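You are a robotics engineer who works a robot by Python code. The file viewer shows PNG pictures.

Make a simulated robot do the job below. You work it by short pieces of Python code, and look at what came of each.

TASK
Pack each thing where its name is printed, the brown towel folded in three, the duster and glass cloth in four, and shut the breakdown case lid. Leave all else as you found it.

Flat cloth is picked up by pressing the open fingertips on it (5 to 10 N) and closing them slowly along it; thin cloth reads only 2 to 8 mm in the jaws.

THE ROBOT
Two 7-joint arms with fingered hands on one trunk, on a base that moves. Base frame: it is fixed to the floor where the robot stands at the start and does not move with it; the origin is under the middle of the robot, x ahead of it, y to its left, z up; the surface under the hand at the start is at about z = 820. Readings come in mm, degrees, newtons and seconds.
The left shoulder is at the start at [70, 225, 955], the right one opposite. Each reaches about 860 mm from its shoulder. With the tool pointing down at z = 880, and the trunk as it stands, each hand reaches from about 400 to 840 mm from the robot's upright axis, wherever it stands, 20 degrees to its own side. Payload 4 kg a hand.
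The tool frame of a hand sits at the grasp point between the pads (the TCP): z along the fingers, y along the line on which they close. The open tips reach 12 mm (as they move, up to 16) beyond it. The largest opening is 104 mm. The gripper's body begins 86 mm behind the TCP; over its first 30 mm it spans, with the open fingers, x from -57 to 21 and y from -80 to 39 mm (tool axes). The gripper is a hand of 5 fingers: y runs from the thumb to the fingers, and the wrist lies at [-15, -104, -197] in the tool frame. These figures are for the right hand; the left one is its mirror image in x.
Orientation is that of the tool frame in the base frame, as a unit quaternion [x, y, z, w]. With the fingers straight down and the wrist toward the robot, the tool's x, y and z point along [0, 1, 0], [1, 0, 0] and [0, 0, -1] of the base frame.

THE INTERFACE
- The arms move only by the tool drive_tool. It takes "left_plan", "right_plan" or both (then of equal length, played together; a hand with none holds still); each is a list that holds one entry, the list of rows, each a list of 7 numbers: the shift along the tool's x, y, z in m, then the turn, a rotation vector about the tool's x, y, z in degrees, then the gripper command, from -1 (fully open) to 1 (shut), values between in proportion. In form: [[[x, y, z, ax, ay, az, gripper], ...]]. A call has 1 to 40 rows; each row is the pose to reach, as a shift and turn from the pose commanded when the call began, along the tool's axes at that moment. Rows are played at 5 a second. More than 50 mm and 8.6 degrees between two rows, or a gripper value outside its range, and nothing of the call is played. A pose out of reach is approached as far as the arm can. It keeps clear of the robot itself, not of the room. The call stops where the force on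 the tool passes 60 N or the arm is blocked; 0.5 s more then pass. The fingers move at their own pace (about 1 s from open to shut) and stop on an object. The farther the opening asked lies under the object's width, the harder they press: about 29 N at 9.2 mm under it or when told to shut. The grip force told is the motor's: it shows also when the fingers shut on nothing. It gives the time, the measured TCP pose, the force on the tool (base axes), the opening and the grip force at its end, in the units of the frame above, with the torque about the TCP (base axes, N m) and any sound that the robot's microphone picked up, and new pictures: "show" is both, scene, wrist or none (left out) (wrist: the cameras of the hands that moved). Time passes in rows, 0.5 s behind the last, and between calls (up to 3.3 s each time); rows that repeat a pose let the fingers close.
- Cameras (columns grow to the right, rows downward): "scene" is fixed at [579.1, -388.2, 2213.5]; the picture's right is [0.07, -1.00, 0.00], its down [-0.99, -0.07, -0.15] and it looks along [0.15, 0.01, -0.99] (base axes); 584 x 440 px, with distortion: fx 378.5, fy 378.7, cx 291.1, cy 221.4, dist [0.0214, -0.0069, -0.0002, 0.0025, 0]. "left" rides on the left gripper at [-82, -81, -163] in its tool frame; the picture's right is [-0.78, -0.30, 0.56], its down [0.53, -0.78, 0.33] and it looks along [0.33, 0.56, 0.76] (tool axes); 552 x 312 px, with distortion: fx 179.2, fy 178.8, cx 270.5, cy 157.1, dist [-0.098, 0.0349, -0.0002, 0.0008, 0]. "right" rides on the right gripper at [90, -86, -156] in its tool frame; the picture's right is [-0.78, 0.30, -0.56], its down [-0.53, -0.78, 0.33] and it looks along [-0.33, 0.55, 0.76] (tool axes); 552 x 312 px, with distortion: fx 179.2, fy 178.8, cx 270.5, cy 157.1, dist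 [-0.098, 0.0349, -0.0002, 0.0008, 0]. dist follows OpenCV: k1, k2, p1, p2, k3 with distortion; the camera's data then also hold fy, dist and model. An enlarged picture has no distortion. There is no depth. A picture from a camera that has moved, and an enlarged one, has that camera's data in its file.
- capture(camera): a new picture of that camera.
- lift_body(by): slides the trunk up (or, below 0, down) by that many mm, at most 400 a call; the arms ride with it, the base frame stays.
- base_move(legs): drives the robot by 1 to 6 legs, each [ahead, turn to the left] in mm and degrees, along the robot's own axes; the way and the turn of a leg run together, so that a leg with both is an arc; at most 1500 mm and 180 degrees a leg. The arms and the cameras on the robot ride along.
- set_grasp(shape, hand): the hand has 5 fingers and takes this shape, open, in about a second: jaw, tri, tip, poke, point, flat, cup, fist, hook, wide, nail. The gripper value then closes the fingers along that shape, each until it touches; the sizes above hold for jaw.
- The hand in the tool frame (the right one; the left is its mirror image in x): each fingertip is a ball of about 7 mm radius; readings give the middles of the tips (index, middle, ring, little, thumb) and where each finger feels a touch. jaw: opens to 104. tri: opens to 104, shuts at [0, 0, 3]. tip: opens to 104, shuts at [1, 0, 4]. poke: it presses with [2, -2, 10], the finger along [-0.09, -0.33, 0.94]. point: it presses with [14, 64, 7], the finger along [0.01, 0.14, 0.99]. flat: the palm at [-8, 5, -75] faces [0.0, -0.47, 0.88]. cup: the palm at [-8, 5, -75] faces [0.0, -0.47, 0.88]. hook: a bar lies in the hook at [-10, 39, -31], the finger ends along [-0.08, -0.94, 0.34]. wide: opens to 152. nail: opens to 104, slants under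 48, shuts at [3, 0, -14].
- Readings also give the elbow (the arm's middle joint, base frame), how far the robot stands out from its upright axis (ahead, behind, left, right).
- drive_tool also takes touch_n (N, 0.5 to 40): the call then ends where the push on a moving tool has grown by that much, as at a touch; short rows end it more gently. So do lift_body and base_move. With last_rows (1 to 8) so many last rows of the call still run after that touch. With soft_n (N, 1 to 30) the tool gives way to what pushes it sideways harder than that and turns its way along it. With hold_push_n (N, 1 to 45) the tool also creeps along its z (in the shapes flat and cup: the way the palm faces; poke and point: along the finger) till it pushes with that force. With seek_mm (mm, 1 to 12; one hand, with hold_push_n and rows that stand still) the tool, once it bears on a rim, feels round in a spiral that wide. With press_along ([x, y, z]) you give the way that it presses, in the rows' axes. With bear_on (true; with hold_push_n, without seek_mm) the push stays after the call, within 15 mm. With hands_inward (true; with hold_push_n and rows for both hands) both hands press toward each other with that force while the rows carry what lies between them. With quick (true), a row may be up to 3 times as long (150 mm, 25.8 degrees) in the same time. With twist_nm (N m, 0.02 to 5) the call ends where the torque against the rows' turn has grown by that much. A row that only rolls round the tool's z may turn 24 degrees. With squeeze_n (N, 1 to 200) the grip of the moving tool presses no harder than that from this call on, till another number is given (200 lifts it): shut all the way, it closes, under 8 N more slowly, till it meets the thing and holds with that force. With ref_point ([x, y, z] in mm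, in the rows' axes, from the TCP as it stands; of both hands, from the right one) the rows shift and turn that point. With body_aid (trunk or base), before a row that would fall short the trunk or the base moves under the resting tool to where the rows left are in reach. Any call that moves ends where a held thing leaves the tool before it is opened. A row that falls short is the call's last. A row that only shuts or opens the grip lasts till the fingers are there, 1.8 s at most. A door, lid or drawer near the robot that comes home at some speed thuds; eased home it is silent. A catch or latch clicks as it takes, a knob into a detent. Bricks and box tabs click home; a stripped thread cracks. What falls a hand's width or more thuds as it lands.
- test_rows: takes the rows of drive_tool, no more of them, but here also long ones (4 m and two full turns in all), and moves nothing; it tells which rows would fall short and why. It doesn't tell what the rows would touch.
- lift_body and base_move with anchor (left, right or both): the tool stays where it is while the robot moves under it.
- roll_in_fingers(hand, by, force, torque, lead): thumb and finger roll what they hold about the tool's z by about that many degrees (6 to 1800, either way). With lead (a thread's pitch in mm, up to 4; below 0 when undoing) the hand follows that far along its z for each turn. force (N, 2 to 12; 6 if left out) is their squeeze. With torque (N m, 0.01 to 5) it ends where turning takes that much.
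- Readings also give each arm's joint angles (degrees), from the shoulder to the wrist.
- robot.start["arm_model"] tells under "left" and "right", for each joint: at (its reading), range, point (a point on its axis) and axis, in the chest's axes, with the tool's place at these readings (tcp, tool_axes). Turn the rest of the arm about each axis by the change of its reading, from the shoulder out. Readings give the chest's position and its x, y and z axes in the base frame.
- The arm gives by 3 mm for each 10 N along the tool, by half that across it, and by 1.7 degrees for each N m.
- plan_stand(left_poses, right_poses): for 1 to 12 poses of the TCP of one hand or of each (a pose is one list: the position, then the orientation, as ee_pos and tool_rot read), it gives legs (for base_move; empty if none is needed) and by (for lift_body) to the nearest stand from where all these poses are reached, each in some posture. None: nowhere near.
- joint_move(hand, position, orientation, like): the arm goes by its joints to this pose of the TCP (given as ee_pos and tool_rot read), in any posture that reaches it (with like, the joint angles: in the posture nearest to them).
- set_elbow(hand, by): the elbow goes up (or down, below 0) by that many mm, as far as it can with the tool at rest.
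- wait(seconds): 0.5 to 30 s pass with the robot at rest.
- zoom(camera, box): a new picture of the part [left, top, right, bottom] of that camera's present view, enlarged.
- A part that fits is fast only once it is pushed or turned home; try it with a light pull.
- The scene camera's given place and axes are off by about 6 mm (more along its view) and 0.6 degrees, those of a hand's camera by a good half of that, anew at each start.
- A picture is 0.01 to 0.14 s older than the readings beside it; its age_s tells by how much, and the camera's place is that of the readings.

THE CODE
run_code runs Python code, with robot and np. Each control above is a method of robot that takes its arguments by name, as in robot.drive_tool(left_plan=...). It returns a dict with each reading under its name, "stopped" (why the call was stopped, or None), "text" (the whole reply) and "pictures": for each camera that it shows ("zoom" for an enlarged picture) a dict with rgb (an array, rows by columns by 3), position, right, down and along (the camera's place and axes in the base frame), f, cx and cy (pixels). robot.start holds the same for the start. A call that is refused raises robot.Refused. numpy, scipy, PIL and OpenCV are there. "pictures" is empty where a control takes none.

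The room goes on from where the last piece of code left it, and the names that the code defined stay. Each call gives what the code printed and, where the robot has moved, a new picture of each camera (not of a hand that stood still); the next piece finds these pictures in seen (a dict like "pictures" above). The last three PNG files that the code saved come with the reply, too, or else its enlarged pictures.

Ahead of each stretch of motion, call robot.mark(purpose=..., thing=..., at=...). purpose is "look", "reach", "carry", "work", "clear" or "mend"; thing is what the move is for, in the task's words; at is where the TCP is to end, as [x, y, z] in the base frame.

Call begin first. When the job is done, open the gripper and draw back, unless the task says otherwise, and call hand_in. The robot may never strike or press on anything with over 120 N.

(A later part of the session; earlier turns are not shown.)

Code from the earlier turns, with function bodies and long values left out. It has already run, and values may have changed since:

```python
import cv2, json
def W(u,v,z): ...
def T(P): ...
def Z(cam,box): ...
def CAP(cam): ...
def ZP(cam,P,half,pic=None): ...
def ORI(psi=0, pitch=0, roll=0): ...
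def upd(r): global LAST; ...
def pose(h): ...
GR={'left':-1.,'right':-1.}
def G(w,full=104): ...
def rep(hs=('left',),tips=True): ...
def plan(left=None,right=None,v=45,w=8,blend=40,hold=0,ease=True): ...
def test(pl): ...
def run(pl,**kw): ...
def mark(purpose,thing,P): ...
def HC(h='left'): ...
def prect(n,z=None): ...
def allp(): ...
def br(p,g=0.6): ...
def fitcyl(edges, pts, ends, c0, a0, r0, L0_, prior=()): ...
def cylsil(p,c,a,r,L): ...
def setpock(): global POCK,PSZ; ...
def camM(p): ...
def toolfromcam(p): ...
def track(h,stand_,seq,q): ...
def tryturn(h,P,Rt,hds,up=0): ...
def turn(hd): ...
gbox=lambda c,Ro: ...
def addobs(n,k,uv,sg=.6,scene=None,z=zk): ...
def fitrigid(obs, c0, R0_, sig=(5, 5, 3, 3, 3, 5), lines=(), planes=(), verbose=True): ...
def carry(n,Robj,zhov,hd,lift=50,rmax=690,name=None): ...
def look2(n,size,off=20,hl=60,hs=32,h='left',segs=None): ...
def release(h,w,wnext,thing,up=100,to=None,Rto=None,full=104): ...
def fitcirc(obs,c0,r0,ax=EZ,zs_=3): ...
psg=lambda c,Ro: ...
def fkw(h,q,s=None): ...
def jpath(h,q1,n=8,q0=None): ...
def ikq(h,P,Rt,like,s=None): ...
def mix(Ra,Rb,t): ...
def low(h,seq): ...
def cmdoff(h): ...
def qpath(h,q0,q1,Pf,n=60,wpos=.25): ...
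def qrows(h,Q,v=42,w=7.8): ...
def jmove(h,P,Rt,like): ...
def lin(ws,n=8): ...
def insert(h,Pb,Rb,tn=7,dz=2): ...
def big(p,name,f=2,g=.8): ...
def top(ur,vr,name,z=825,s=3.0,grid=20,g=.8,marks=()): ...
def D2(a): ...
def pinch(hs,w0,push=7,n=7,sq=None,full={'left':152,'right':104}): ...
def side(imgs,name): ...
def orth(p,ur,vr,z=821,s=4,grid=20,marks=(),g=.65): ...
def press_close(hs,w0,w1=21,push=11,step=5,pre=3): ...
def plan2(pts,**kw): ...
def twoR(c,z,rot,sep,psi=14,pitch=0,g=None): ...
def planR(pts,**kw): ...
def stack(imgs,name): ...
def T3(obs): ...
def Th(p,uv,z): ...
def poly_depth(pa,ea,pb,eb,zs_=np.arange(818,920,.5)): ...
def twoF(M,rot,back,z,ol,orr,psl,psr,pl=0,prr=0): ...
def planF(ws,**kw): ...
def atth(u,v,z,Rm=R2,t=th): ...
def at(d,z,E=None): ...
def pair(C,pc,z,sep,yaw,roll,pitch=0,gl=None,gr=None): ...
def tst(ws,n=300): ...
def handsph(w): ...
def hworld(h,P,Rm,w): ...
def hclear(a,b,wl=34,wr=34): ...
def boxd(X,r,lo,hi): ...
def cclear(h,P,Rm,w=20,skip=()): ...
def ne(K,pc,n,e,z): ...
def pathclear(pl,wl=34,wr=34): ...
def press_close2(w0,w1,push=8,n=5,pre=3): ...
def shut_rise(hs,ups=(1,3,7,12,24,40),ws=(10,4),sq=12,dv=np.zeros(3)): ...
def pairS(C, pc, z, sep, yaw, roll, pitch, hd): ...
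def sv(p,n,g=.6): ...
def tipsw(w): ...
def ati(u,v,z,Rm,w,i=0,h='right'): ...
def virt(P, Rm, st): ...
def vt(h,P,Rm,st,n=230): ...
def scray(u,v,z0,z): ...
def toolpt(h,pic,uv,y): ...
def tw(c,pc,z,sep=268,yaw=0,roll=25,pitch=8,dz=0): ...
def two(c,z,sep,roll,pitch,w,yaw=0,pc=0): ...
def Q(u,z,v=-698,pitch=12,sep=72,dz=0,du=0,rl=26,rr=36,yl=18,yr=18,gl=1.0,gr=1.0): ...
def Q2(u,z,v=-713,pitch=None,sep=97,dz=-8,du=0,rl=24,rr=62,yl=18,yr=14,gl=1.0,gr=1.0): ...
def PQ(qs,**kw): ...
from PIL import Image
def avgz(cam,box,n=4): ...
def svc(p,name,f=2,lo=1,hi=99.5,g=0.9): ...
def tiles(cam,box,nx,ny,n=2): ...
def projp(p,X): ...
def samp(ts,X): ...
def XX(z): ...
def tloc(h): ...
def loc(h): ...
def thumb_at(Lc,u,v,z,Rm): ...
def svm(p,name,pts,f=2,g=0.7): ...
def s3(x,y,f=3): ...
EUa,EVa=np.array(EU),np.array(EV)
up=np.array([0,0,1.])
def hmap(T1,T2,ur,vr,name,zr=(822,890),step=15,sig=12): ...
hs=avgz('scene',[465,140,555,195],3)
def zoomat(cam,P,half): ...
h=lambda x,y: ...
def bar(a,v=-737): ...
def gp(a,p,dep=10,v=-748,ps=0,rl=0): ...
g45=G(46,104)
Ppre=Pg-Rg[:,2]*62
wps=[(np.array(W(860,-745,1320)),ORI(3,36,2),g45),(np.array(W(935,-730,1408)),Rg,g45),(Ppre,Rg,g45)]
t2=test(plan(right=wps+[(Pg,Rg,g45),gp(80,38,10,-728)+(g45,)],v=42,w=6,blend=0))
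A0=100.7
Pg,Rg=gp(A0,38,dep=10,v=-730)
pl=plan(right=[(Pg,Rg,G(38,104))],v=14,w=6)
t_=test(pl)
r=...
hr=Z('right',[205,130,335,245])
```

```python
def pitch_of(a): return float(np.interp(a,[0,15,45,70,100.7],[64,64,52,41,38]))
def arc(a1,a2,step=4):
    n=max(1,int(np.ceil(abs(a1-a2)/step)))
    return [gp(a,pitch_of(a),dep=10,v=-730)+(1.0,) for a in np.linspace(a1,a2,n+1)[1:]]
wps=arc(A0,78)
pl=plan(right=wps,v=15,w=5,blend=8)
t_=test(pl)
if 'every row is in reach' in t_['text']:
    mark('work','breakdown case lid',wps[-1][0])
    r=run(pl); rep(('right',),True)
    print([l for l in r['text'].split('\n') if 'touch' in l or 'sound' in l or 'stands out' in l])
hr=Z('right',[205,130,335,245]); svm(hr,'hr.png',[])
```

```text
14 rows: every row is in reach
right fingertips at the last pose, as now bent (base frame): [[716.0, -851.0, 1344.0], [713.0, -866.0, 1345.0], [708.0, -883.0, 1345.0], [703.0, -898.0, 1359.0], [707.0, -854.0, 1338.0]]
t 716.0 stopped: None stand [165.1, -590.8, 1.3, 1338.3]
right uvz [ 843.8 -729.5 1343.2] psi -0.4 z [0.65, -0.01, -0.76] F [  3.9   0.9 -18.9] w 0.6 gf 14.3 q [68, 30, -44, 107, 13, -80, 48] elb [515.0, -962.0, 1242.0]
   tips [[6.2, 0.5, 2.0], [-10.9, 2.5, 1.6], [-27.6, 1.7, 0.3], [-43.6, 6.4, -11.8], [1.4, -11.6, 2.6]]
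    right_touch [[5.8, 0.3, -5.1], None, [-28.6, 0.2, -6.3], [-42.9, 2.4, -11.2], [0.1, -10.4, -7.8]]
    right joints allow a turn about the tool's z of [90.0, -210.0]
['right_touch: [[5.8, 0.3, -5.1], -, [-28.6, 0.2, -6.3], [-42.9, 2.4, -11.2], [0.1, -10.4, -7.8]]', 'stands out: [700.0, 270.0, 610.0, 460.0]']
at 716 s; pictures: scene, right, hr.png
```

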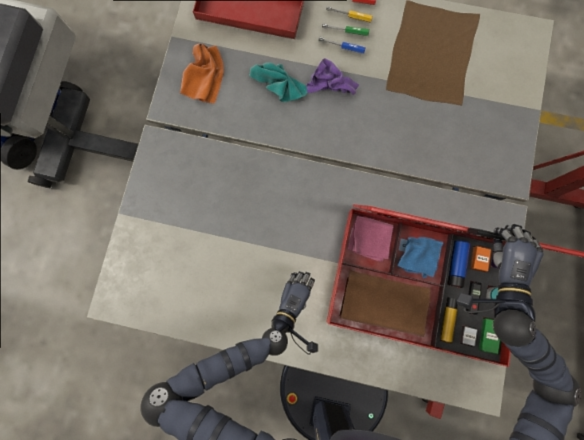

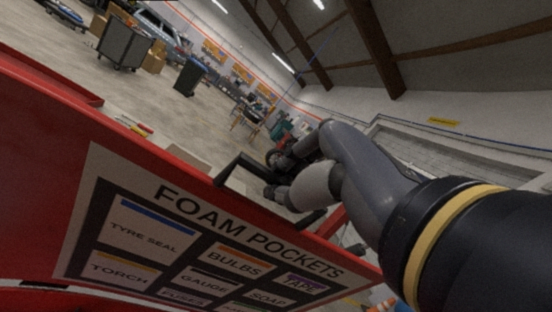

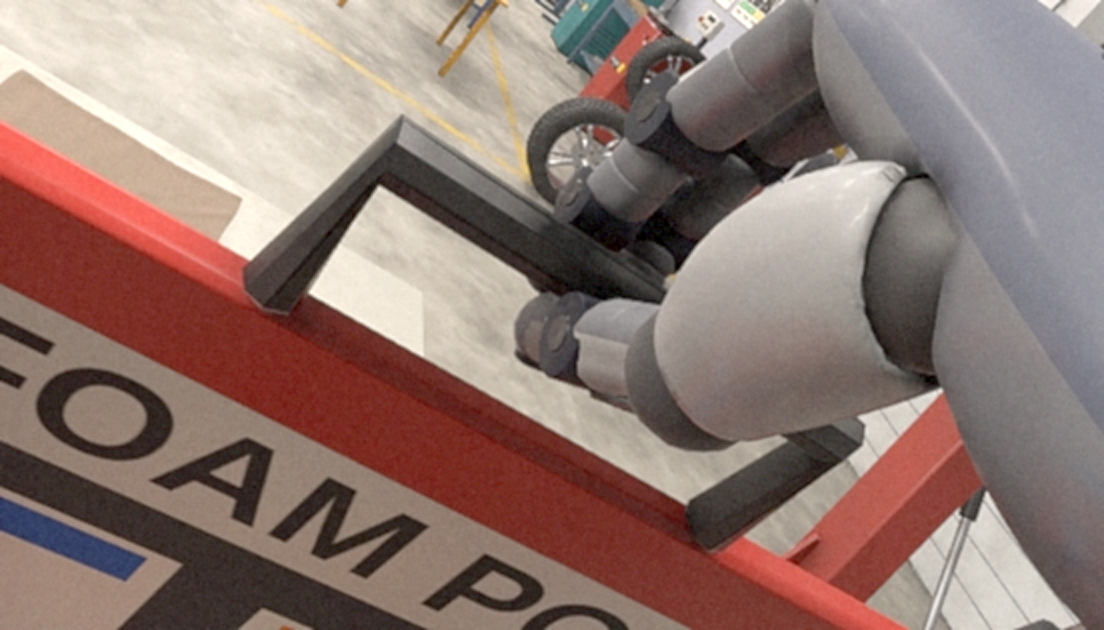

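```python
RB=457.3
def gp2(a,p,v=-730):
    Rm=ORI(0,p,0); return bar(a,v)-Rm@np.array([0,-3.0,-9.5]),Rm
def arc(a1,a2,step=4):
    n=max(1,int(np.ceil(abs(a1-a2)/step)))
    return [gp2(a,pitch_of(a))+(1.0,) for a in np.linspace(a1,a2,n+1)[1:]]
w=gp2(76.5,pitch_of(76.5))+(1.0,)
print(np.round(T(w[0]),1))
mark('work','breakdown case lid',w[0])
r=run(plan(right=[w],v=8,w=5)); rep(('right',),True)
if abs(r['right_wrist_force'][2])<12:
    r=robot.base_move(legs=[[-190,0]],anchor='right'); upd(r); rep(('left','right'),True)
    print([l for l in r['text'].split('\n') if 'touch' in l or 'sound' in l or 'stands out' in l])
hr=Z('right',[205,130,335,245]); svm(hr,'hr.png',[])
```

```text
[ 832.7 -730.  1338.4]
t 716.9 stopped: None stand [164.8, -590.3, 1.3, 1338.3]
right uvz [ 832.5 -729.4 1340.5] psi -0.1 z [0.65, 0.0, -0.76] F [  5.1   0.7 -17.8] w 0.6 gf 13.7 q [67, 31, -43, 110, 13, -81, 48] elb [510.0, -967.0, 1237.0]
   tips [[6.2, 0.5, 2.0], [-10.9, 2.5, 1.6], [-27.6, 1.7, 0.3], [-43.6, 6.4, -11.8], [1.4, -11.6, 2.6]]
    right_touch [[6.3, 0.9, -5.7], None, [-28.4, -0.4, -6.1], [-42.8, 3.5, -11.8], [1.6, -10.7, -8.6]]
    right joints allow a turn about the tool's z of [90.0, -220.0]
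at 717 s; pictures: scene, right, hr.png
```

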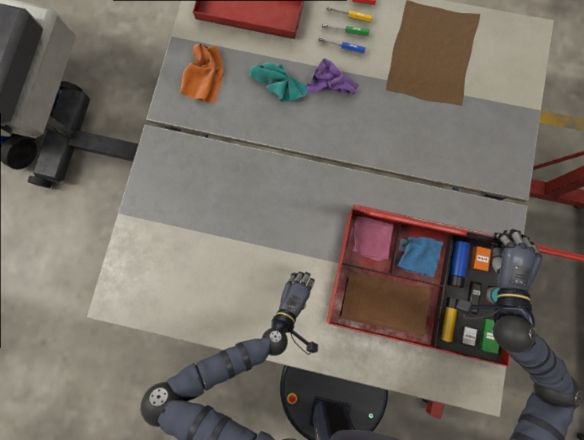

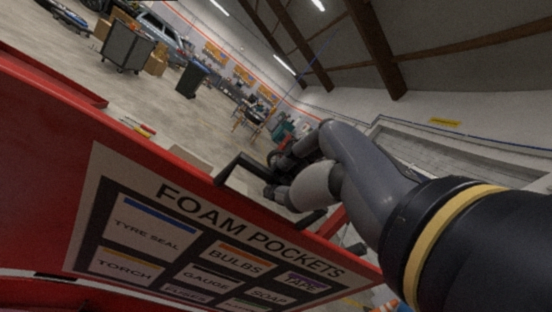

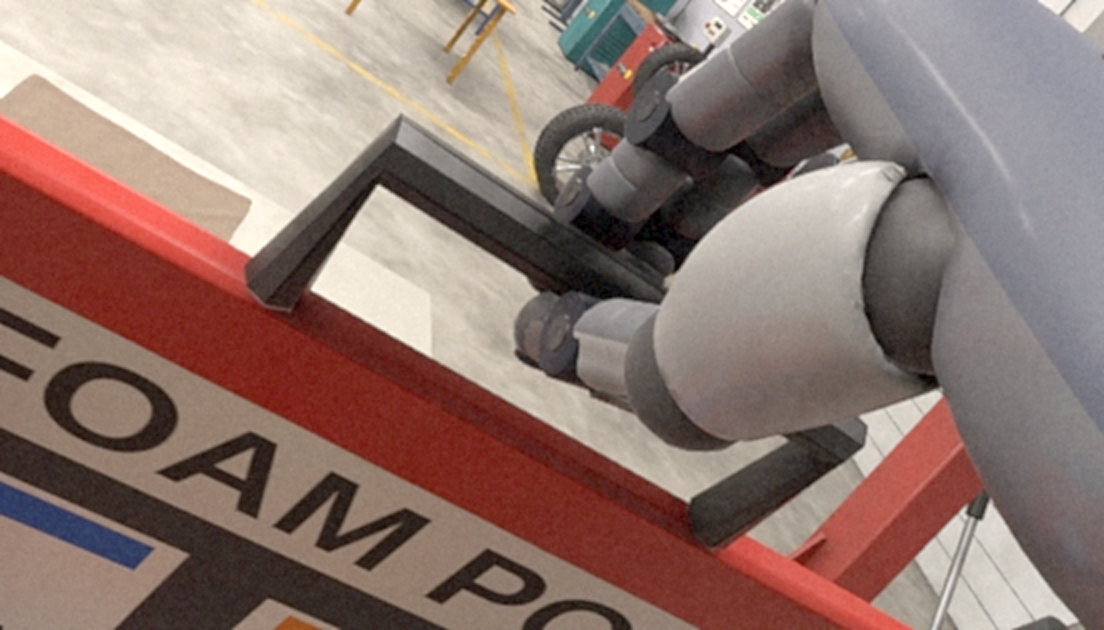

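```python
d=6*(0.233*EUa-0.972*up); Rm=pose('right')[1]
r=robot.drive_tool(right_plan=[[list(Rm.T@d/1000)+[0,0,0,1.0]]]); upd(r); rep(('right',),True)
if np.linalg.norm(r['right_wrist_force'])<11:
    r=robot.base_move(legs=[[-190,0]],anchor='right'); upd(r); rep(('left','right'),True)
    print([l for l in r['text'].split('\n') if 'touch' in l or 'sound' in l or 'stands out' in l])
hr=Z('right',[205,130,335,245]); svm(hr,'hr.png',[])
```

```text
t 717.6 stopped: None stand [162.4, -590.3, 1.3, 1338.5]
right uvz [ 830.6 -729.5 1338.6] psi -0.0 z [0.65, 0.0, -0.76] F [ 3.3  1.3 -9.6] w 0.9 gf 14.0 q [66, 31, -43, 110, 13, -80, 48] elb [509.0, -967.0, 1235.0]
   tips [[6.2, 0.5, 2.0], [-10.9, 2.5, 1.6], [-27.6, 1.7, 0.3], [-43.3, 7.6, -12.3], [1.1, -10.0, 2.6]]
    right_touch [[5.2, 0.1, -4.7], None, [-28.7, 1.2, -7.3], [-43.4, 3.1, -11.6], [0.8, -8.9, -9.3]]
    right joints allow a turn about the tool's z of [90.0, -220.0]
t 721.7 stopped: None stand [-25.1, -594.8, 1.4, 1338.4]
left uvz [ 433.1 -334.4 1020.4] psi -10.0 z [0.36, -0.15, -0.92] F [-0.2 -2.1 -1.2] w 28.8 gf 0.0 q [41, 78, -77, 130, -6, -38, 88] elb [90.0, -47.0, 1276.0]
   tips [[-5.9, 21.1, 4.5], [10.7, 21.6, 4.4], [28.3, 21.1, -0.7], [42.7, 23.7, -12.7], [0.2, -22.0, 2.7]]
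right uvz [ 833.1 -729.  1337.4] psi 0.0 z [0.64, 0.01, -0.77] F [ 1.   0.5 -7.6] w 0.3 gf 14.0 q [80, 14, -47, 55, 15, -48, 37] elb [372.0, -875.0, 1297.0]
   tips [[6.0, 2.2, 3.0], [-11.7, 2.3, 1.3], [-28.3, 0.8, -0.5], [-43.1, 9.1, -13.0], [0.4, -8.9, 3.4]]
    right_touch [[6.3, 4.0, -12.0], None, [-27.4, 1.5, -8.4], [-44.0, 3.5, -12.8], [0.8, -7.6, -7.7]]
['right_touch: [[6.3, 4.0, -12.0], -, [-27.4, 1.5, -8.4], [-44.0, 3.5, -12.8], [0.8, -7.6, -7.7]]', 'stands out: [880.0, 270.0, 610.0, 370.0]']
at 722 s; pictures: scene, right, left, hr.png
```

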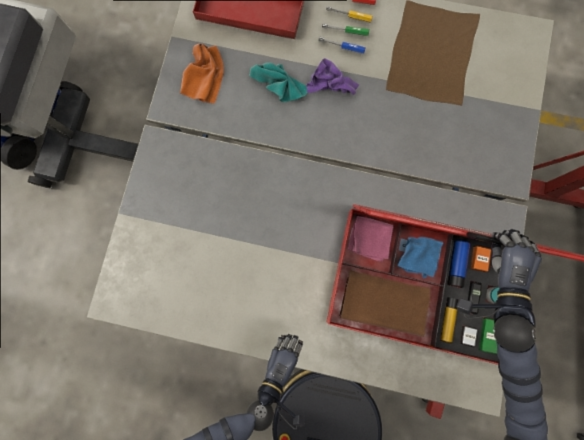

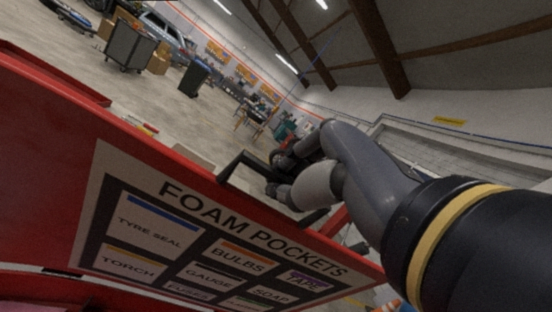

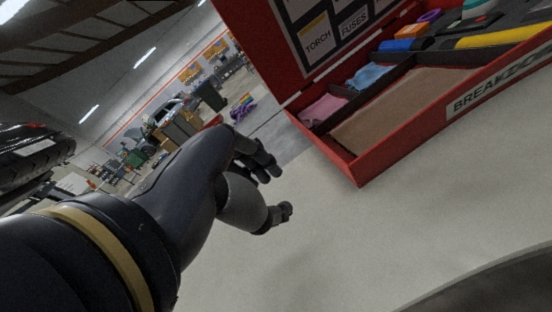

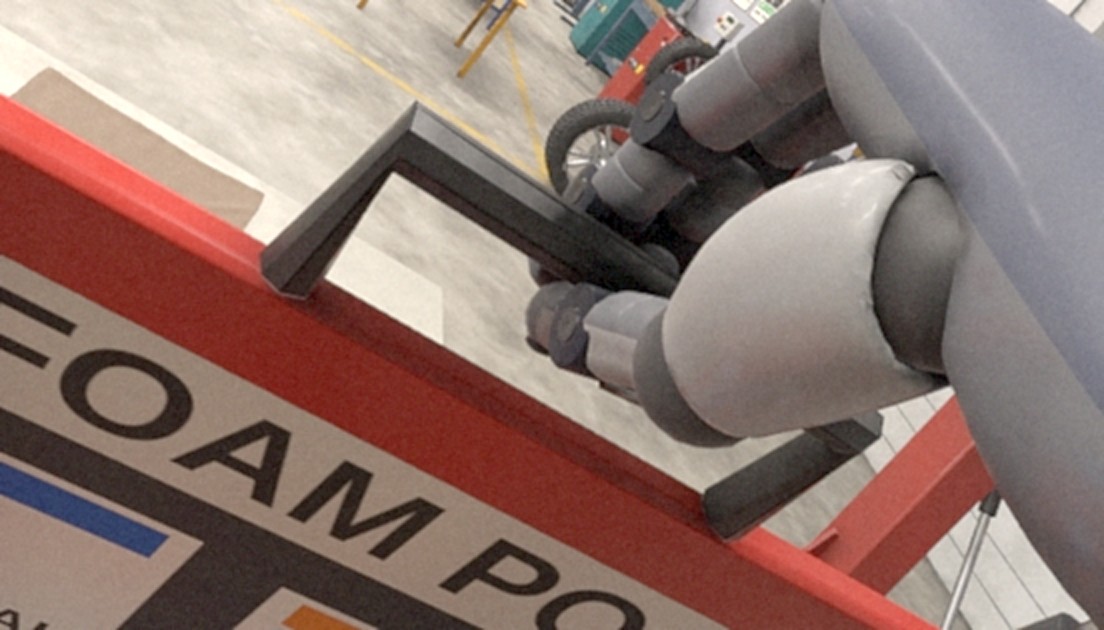

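```python
RB=455.5
wps=arc(76.5,5,step=4)
pl=plan(right=wps,v=16,w=5,blend=8)
t_=test(pl)
if 'every row is in reach' in t_['text']:
    t2=test(plan(right=wps+arc(5,-1),v=20,w=5,blend=8))
    if 'every row is in reach' in t2['text']:
        mark('work','breakdown case lid',wps[-1][0])
        r=run(pl); rep(('right',),True)
        print([l for l in r['text'].split('\n') if 'touch' in l or 'sound' in l or 'stands out' in l])
        hr=Z('right',[205,130,335,245]); svm(hr,'hr.png',[])
        big(CAP('left'),'l.png',2,0.8)
```

```text
37 rows: every row is in reach
right fingertips at the last pose, as now bent (base frame): [[367.0, -793.0, 936.0], [364.0, -810.0, 937.0], [358.0, -826.0, 937.0], [349.0, -840.0, 949.0], [362.0, -798.0, 926.0]]
32 rows: every row is in reach
right fingertips at the last pose, as now bent (base frame): [[366.0, -793.0, 888.0], [362.0, -810.0, 889.0], [356.0, -826.0, 889.0], [348.0, -840.0, 901.0], [360.0, -797.0, 879.0]]
t 729.6 stopped: None stand [-24.9, -593.8, 1.4, 1338.0]
right uvz [ 487.8 -729.4  937.7] psi 0.1 z [0.9, -0.0, -0.44] F [ 4.4  2.8 -4.9] w 0.0 gf 13.8 q [8, 32, -61, 94, -90, -64, 119] elb [103.0, -979.0, 1054.0]
   tips [[6.5, -0.6, 2.3], [-11.2, -0.3, 2.7], [-27.0, -1.4, -1.6], [-43.0, 7.1, -12.1], [0.4, -8.9, 3.4]]
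    right_touch [[7.2, 2.7, -14.2], None, None, [-43.5, 3.2, -13.9], [1.1, -10.2, -17.2]]
    right joints allow a turn about the tool's z of [140.0, -290.0]
['right_touch: [[7.2, 2.7, -14.2], -, -, [-43.5, 3.2, -13.9], [1.1, -10.2, -17.2]]', 'stands out: [520.0, 270.0, 610.0, 470.0]']
at 730 s; pictures: scene, right, hr.png, l.png
```

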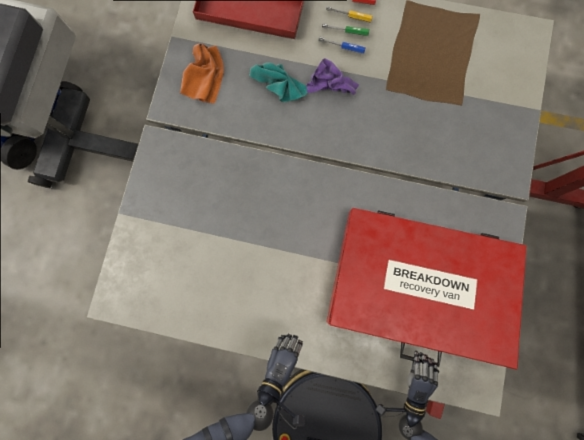

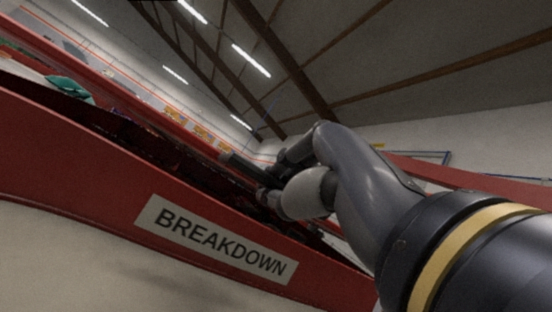

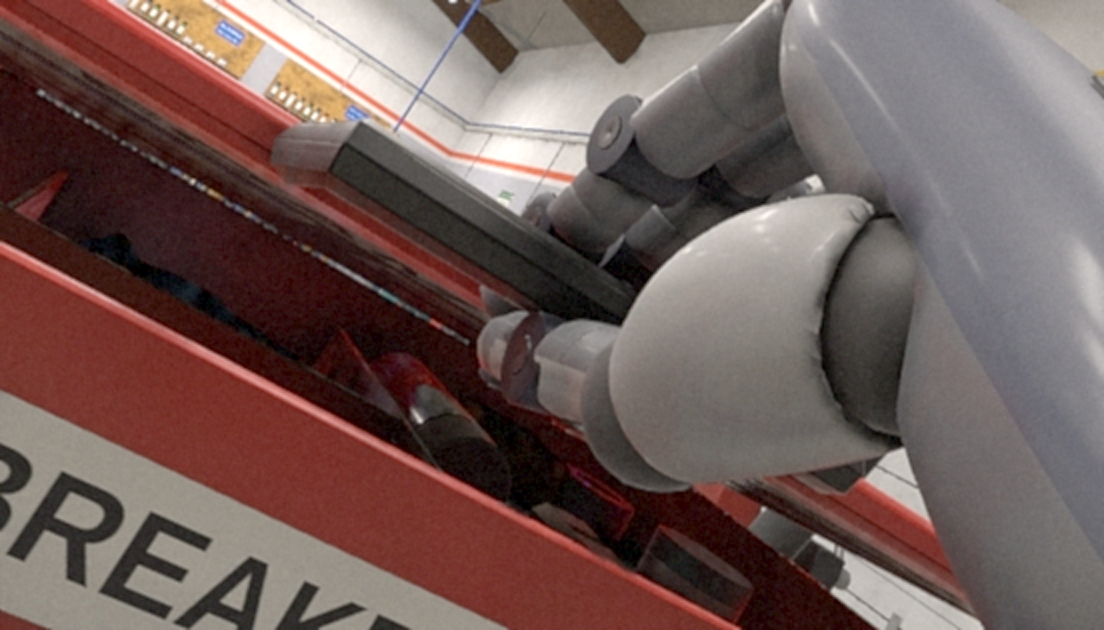

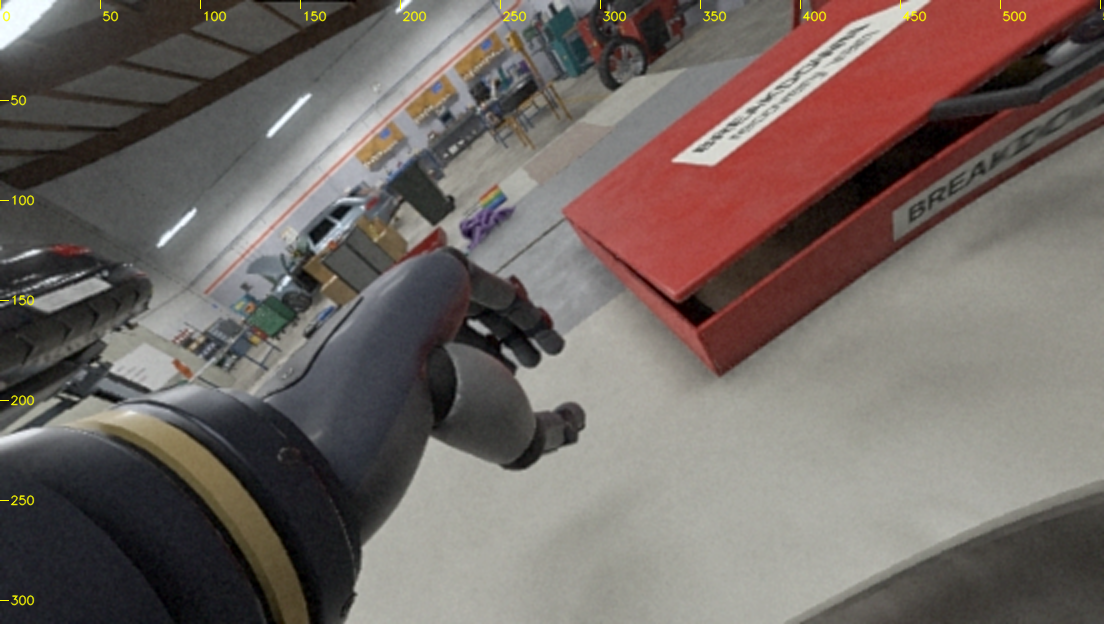

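```python
Pn,Rn=pose('right')[:2]
tgt=Pn-48*up-2.5*EUa
pl=plan(right=[(tgt,Rn,1.0)],v=4,w=5)
t_=test(pl)
if 'every row is in reach' in t_['text']:
    mark('work','breakdown case lid',Pn-40*up)
    r=run(pl,touch_n=8); rep(('right',),True)
    print([l for l in r['text'].split('\n') if 'touch' in l or 'sound' in l or 'heard' in l or 'click' in l])
    hr=Z('right',[130,110,335,270]); svm(hr,'hr.png',[])
    l=avgz('left',[270,60,450,200],2); svm(l,'l.png',[])
```

```text
14 rows: every row is in reach
right fingertips at the last pose, as now bent (base frame): [[363.0, -793.0, 887.0], [360.0, -810.0, 887.0], [355.0, -825.0, 887.0], [346.0, -840.0, 899.0], [359.0, -797.0, 878.0]]
t 733.0 stopped: stopped in row 14 (right hand): the force on the tool changed by as much as was asked; the commanded pose now lies on the row's line, as far along as the tool got stand [-25.3, -594.1, 1.3, 1338.0]
right uvz [ 486.1 -729.8  895.8] psi -0.3 z [0.9, -0.0, -0.44] F [ 2.9 -0.8 -2.9] w 0.0 gf 13.5 q [8, 29, -63, 84, -94, -66, 126] elb [105.0, -962.0, 1046.0]
   tips [[8.1, 1.3, 3.1], [-11.3, 0.5, 0.6], [-27.0, -1.4, -1.6], [-43.0, 7.1, -12.1], [0.6, -7.1, 2.6]]
    right_touch [[10.5, 5.1, -15.1], None, None, [-43.7, 3.6, -14.0], [1.0, -9.3, -16.6]]
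    right joints allow a turn about the tool's z of [130.0, -80.0]
    stopped in row 14 (right hand) the force on the tool changed by as much as was asked; the commanded pose now lies on the row's line, as far along as the tool got
['right_touch: [[10.5, 5.1, -15.1], -, -, [-43.7, 3.6, -14.0], [1.0, -9.3, -16.6]]']
at 733 s; pictures: scene, right, hr.png, l.png
```

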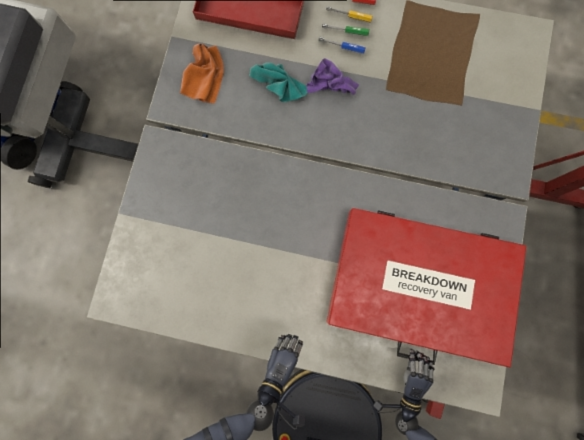

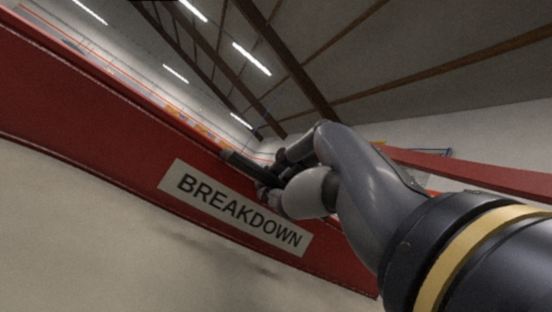

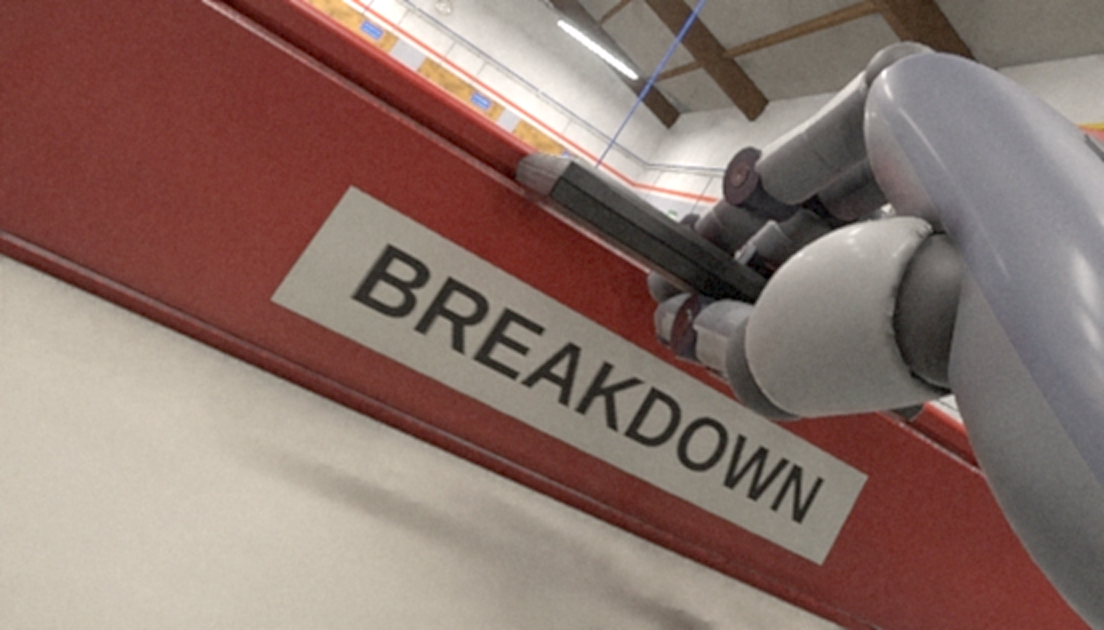

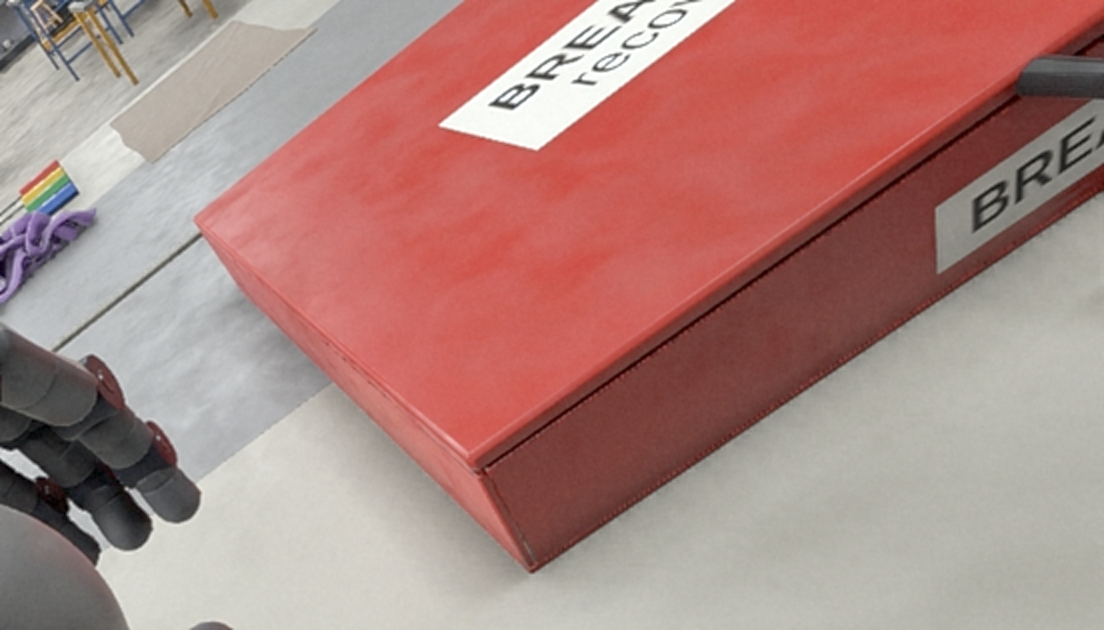

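```python
Pn,Rn=pose('right')[:2]; g50=G(50,104)
wps=[(Pn-Rn[:,2]*52,Rn,g50),(np.array(W(420,-800,1020)),ORI(4,48,4),G(70,104))]
pl=plan(right=wps,v=22,w=5,blend=12)
t_=test(pl)
if 'every row is in reach' in t_['text']:
    mark('clear','breakdown case lid',wps[-1][0])
    r=robot.drive_tool(right_plan=[[[0,0,0,0,0,0,g50]]*2]); upd(r); GR['right']=g50
    rep(('right',),True); print([l for l in r['text'].split('\n') if 'touch' in l or 'sound' in l])
    if r['right_width']>38:
        pl=plan(right=wps,v=22,w=5,blend=12)
        r=run(pl); rep(('right',),False); print([l for l in r['text'].split('\n') if 'touch' in l or 'sound' in l])
    l=avgz('left',[270,40,552,200],2); svm(l,'l.png',[])
    top((340,1100),(-1120,-380),'t.png',z=903,s=1.4)
```

```text
10 rows: every row is in reach
right fingertips at the last pose, as now bent (base frame): [[287.0, -849.0, 1017.0], [284.0, -868.0, 1016.0], [281.0, -884.0, 1016.0], [278.0, -900.0, 1029.0], [281.0, -856.0, 1010.0]]
t 735.4 stopped: None stand [-25.9, -594.4, 1.4, 1338.1]
right uvz [ 484.5 -730.3  893.3] psi 0.0 z [0.9, -0.0, -0.44] F [-0.8 -0.2 -0.3] w 49.6 gf 0.0 q [8, 29, -63, 84, -95, -66, 127] elb [105.0, -961.0, 1045.0]
   tips [[5.8, 31.3, 3.9], [-10.8, 31.9, 3.8], [-27.6, 33.1, -0.2], [-43.9, 33.4, -12.7], [0.5, -33.2, 2.9]]
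    left_mean force [-0.13, -1.92, -0.06]
    right_mean force [0.4, 0.3, -0.36]
    right joints allow a turn about the tool's z of [130.0, -80.0]
[]
t 737.8 stopped: None stand [-25.9, -594.6, 1.4, 1338.0]
right uvz [ 420.4 -799.5 1020.4] psi 4.4 z [0.73, 0.13, -0.67] F [-0.7  2.1 -1.3] w 70.7 gf 0.1 q [-1, 62, -53, 130, -62, -56, 108] elb [65.0, -1103.0, 1171.0]
    right joints allow a turn about the tool's z of [140.0, -70.0]
[]
at 738 s; pictures: scene, right, l.png, t.png
```

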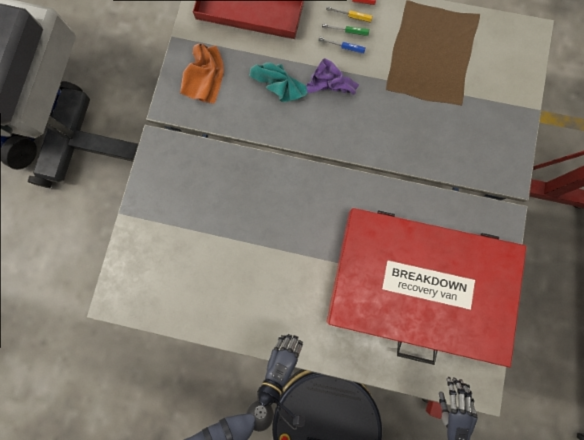

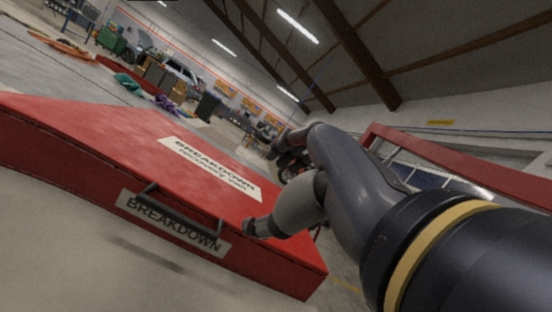

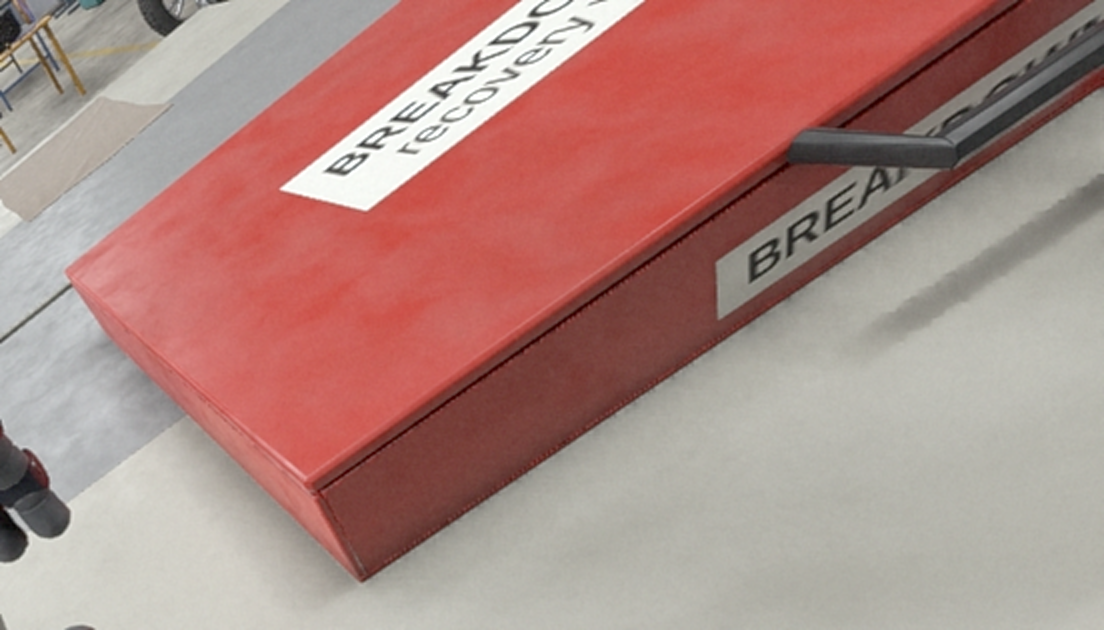

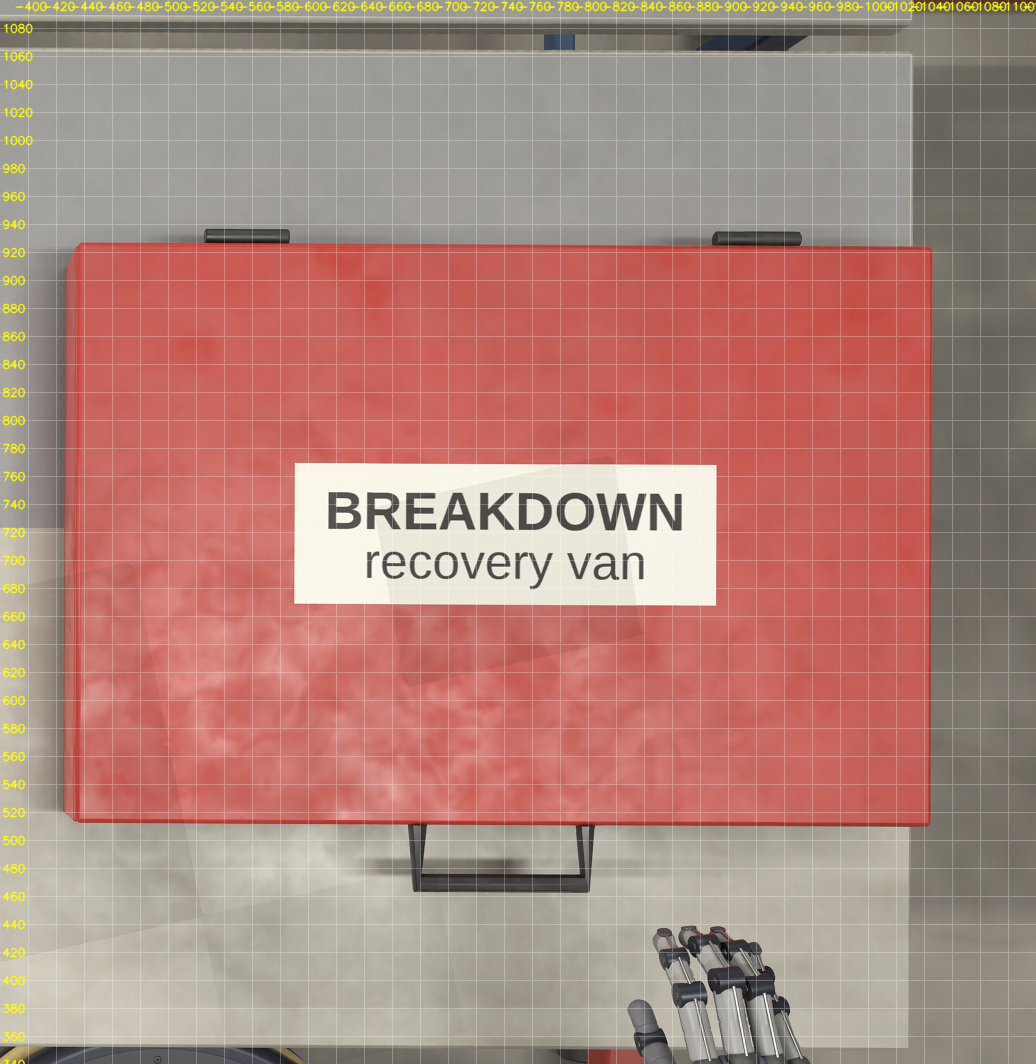

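```python
s0=robot.start['pictures']['scene']['rgb']; s1=CAP('scene')['rgb']
im=np.concatenate([s0,s1],1); Image.fromarray(cv2.resize(im,None,fx=1.5,fy=1.5,interpolation=cv2.INTER_CUBIC)).save('cmp.png')
b=avgz('right',[200,215,345,305],2); svm(b,'b.png',[])
```

```text
at 738 s; pictures: cmp.png, b.png
```

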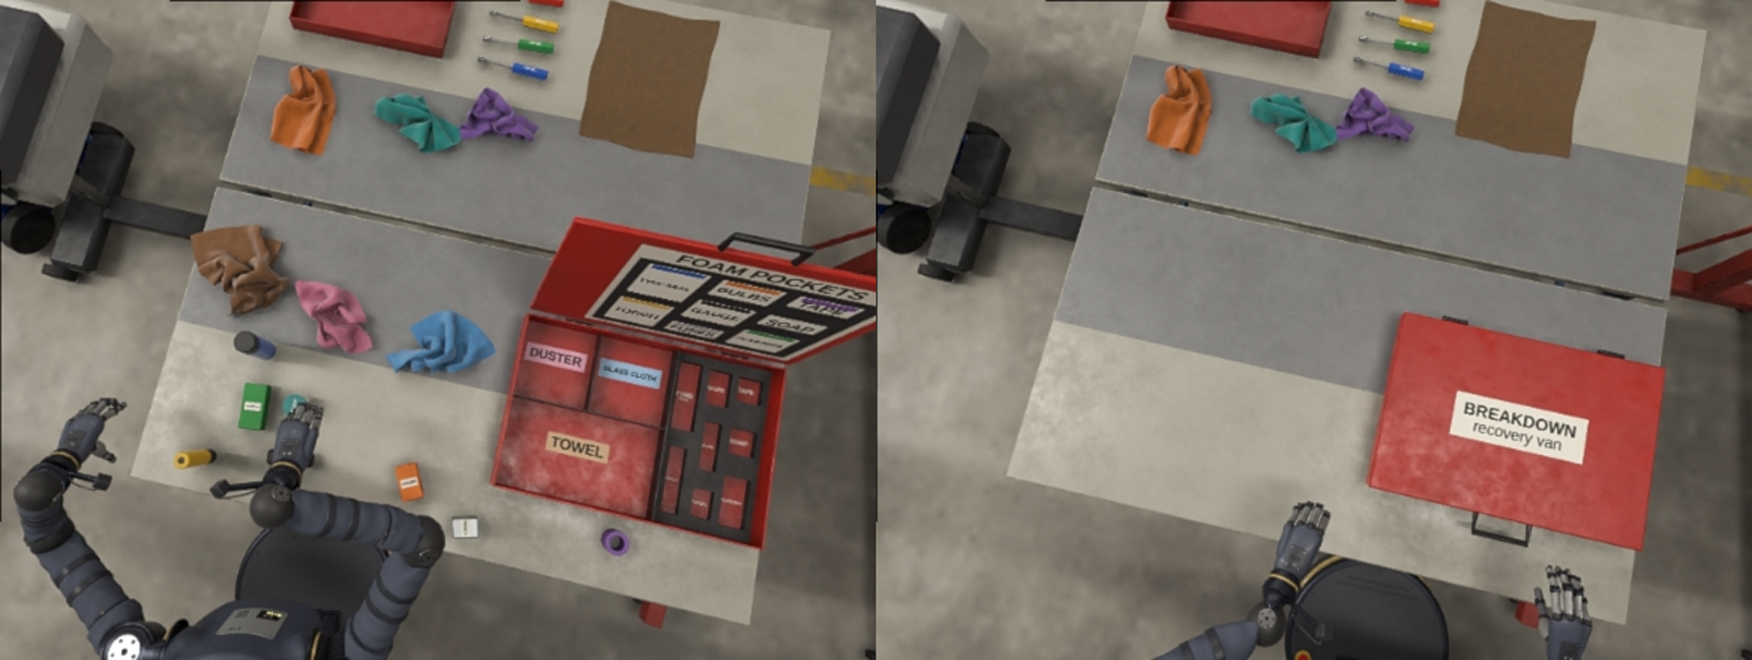

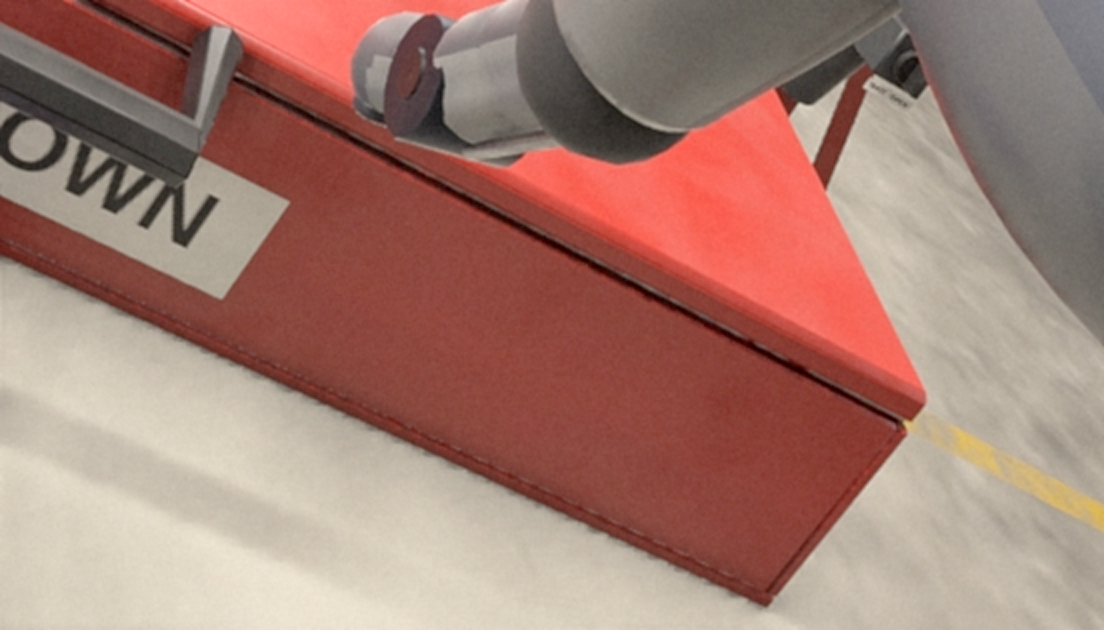

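Request:
hand_in()

```text
Handed in.
```

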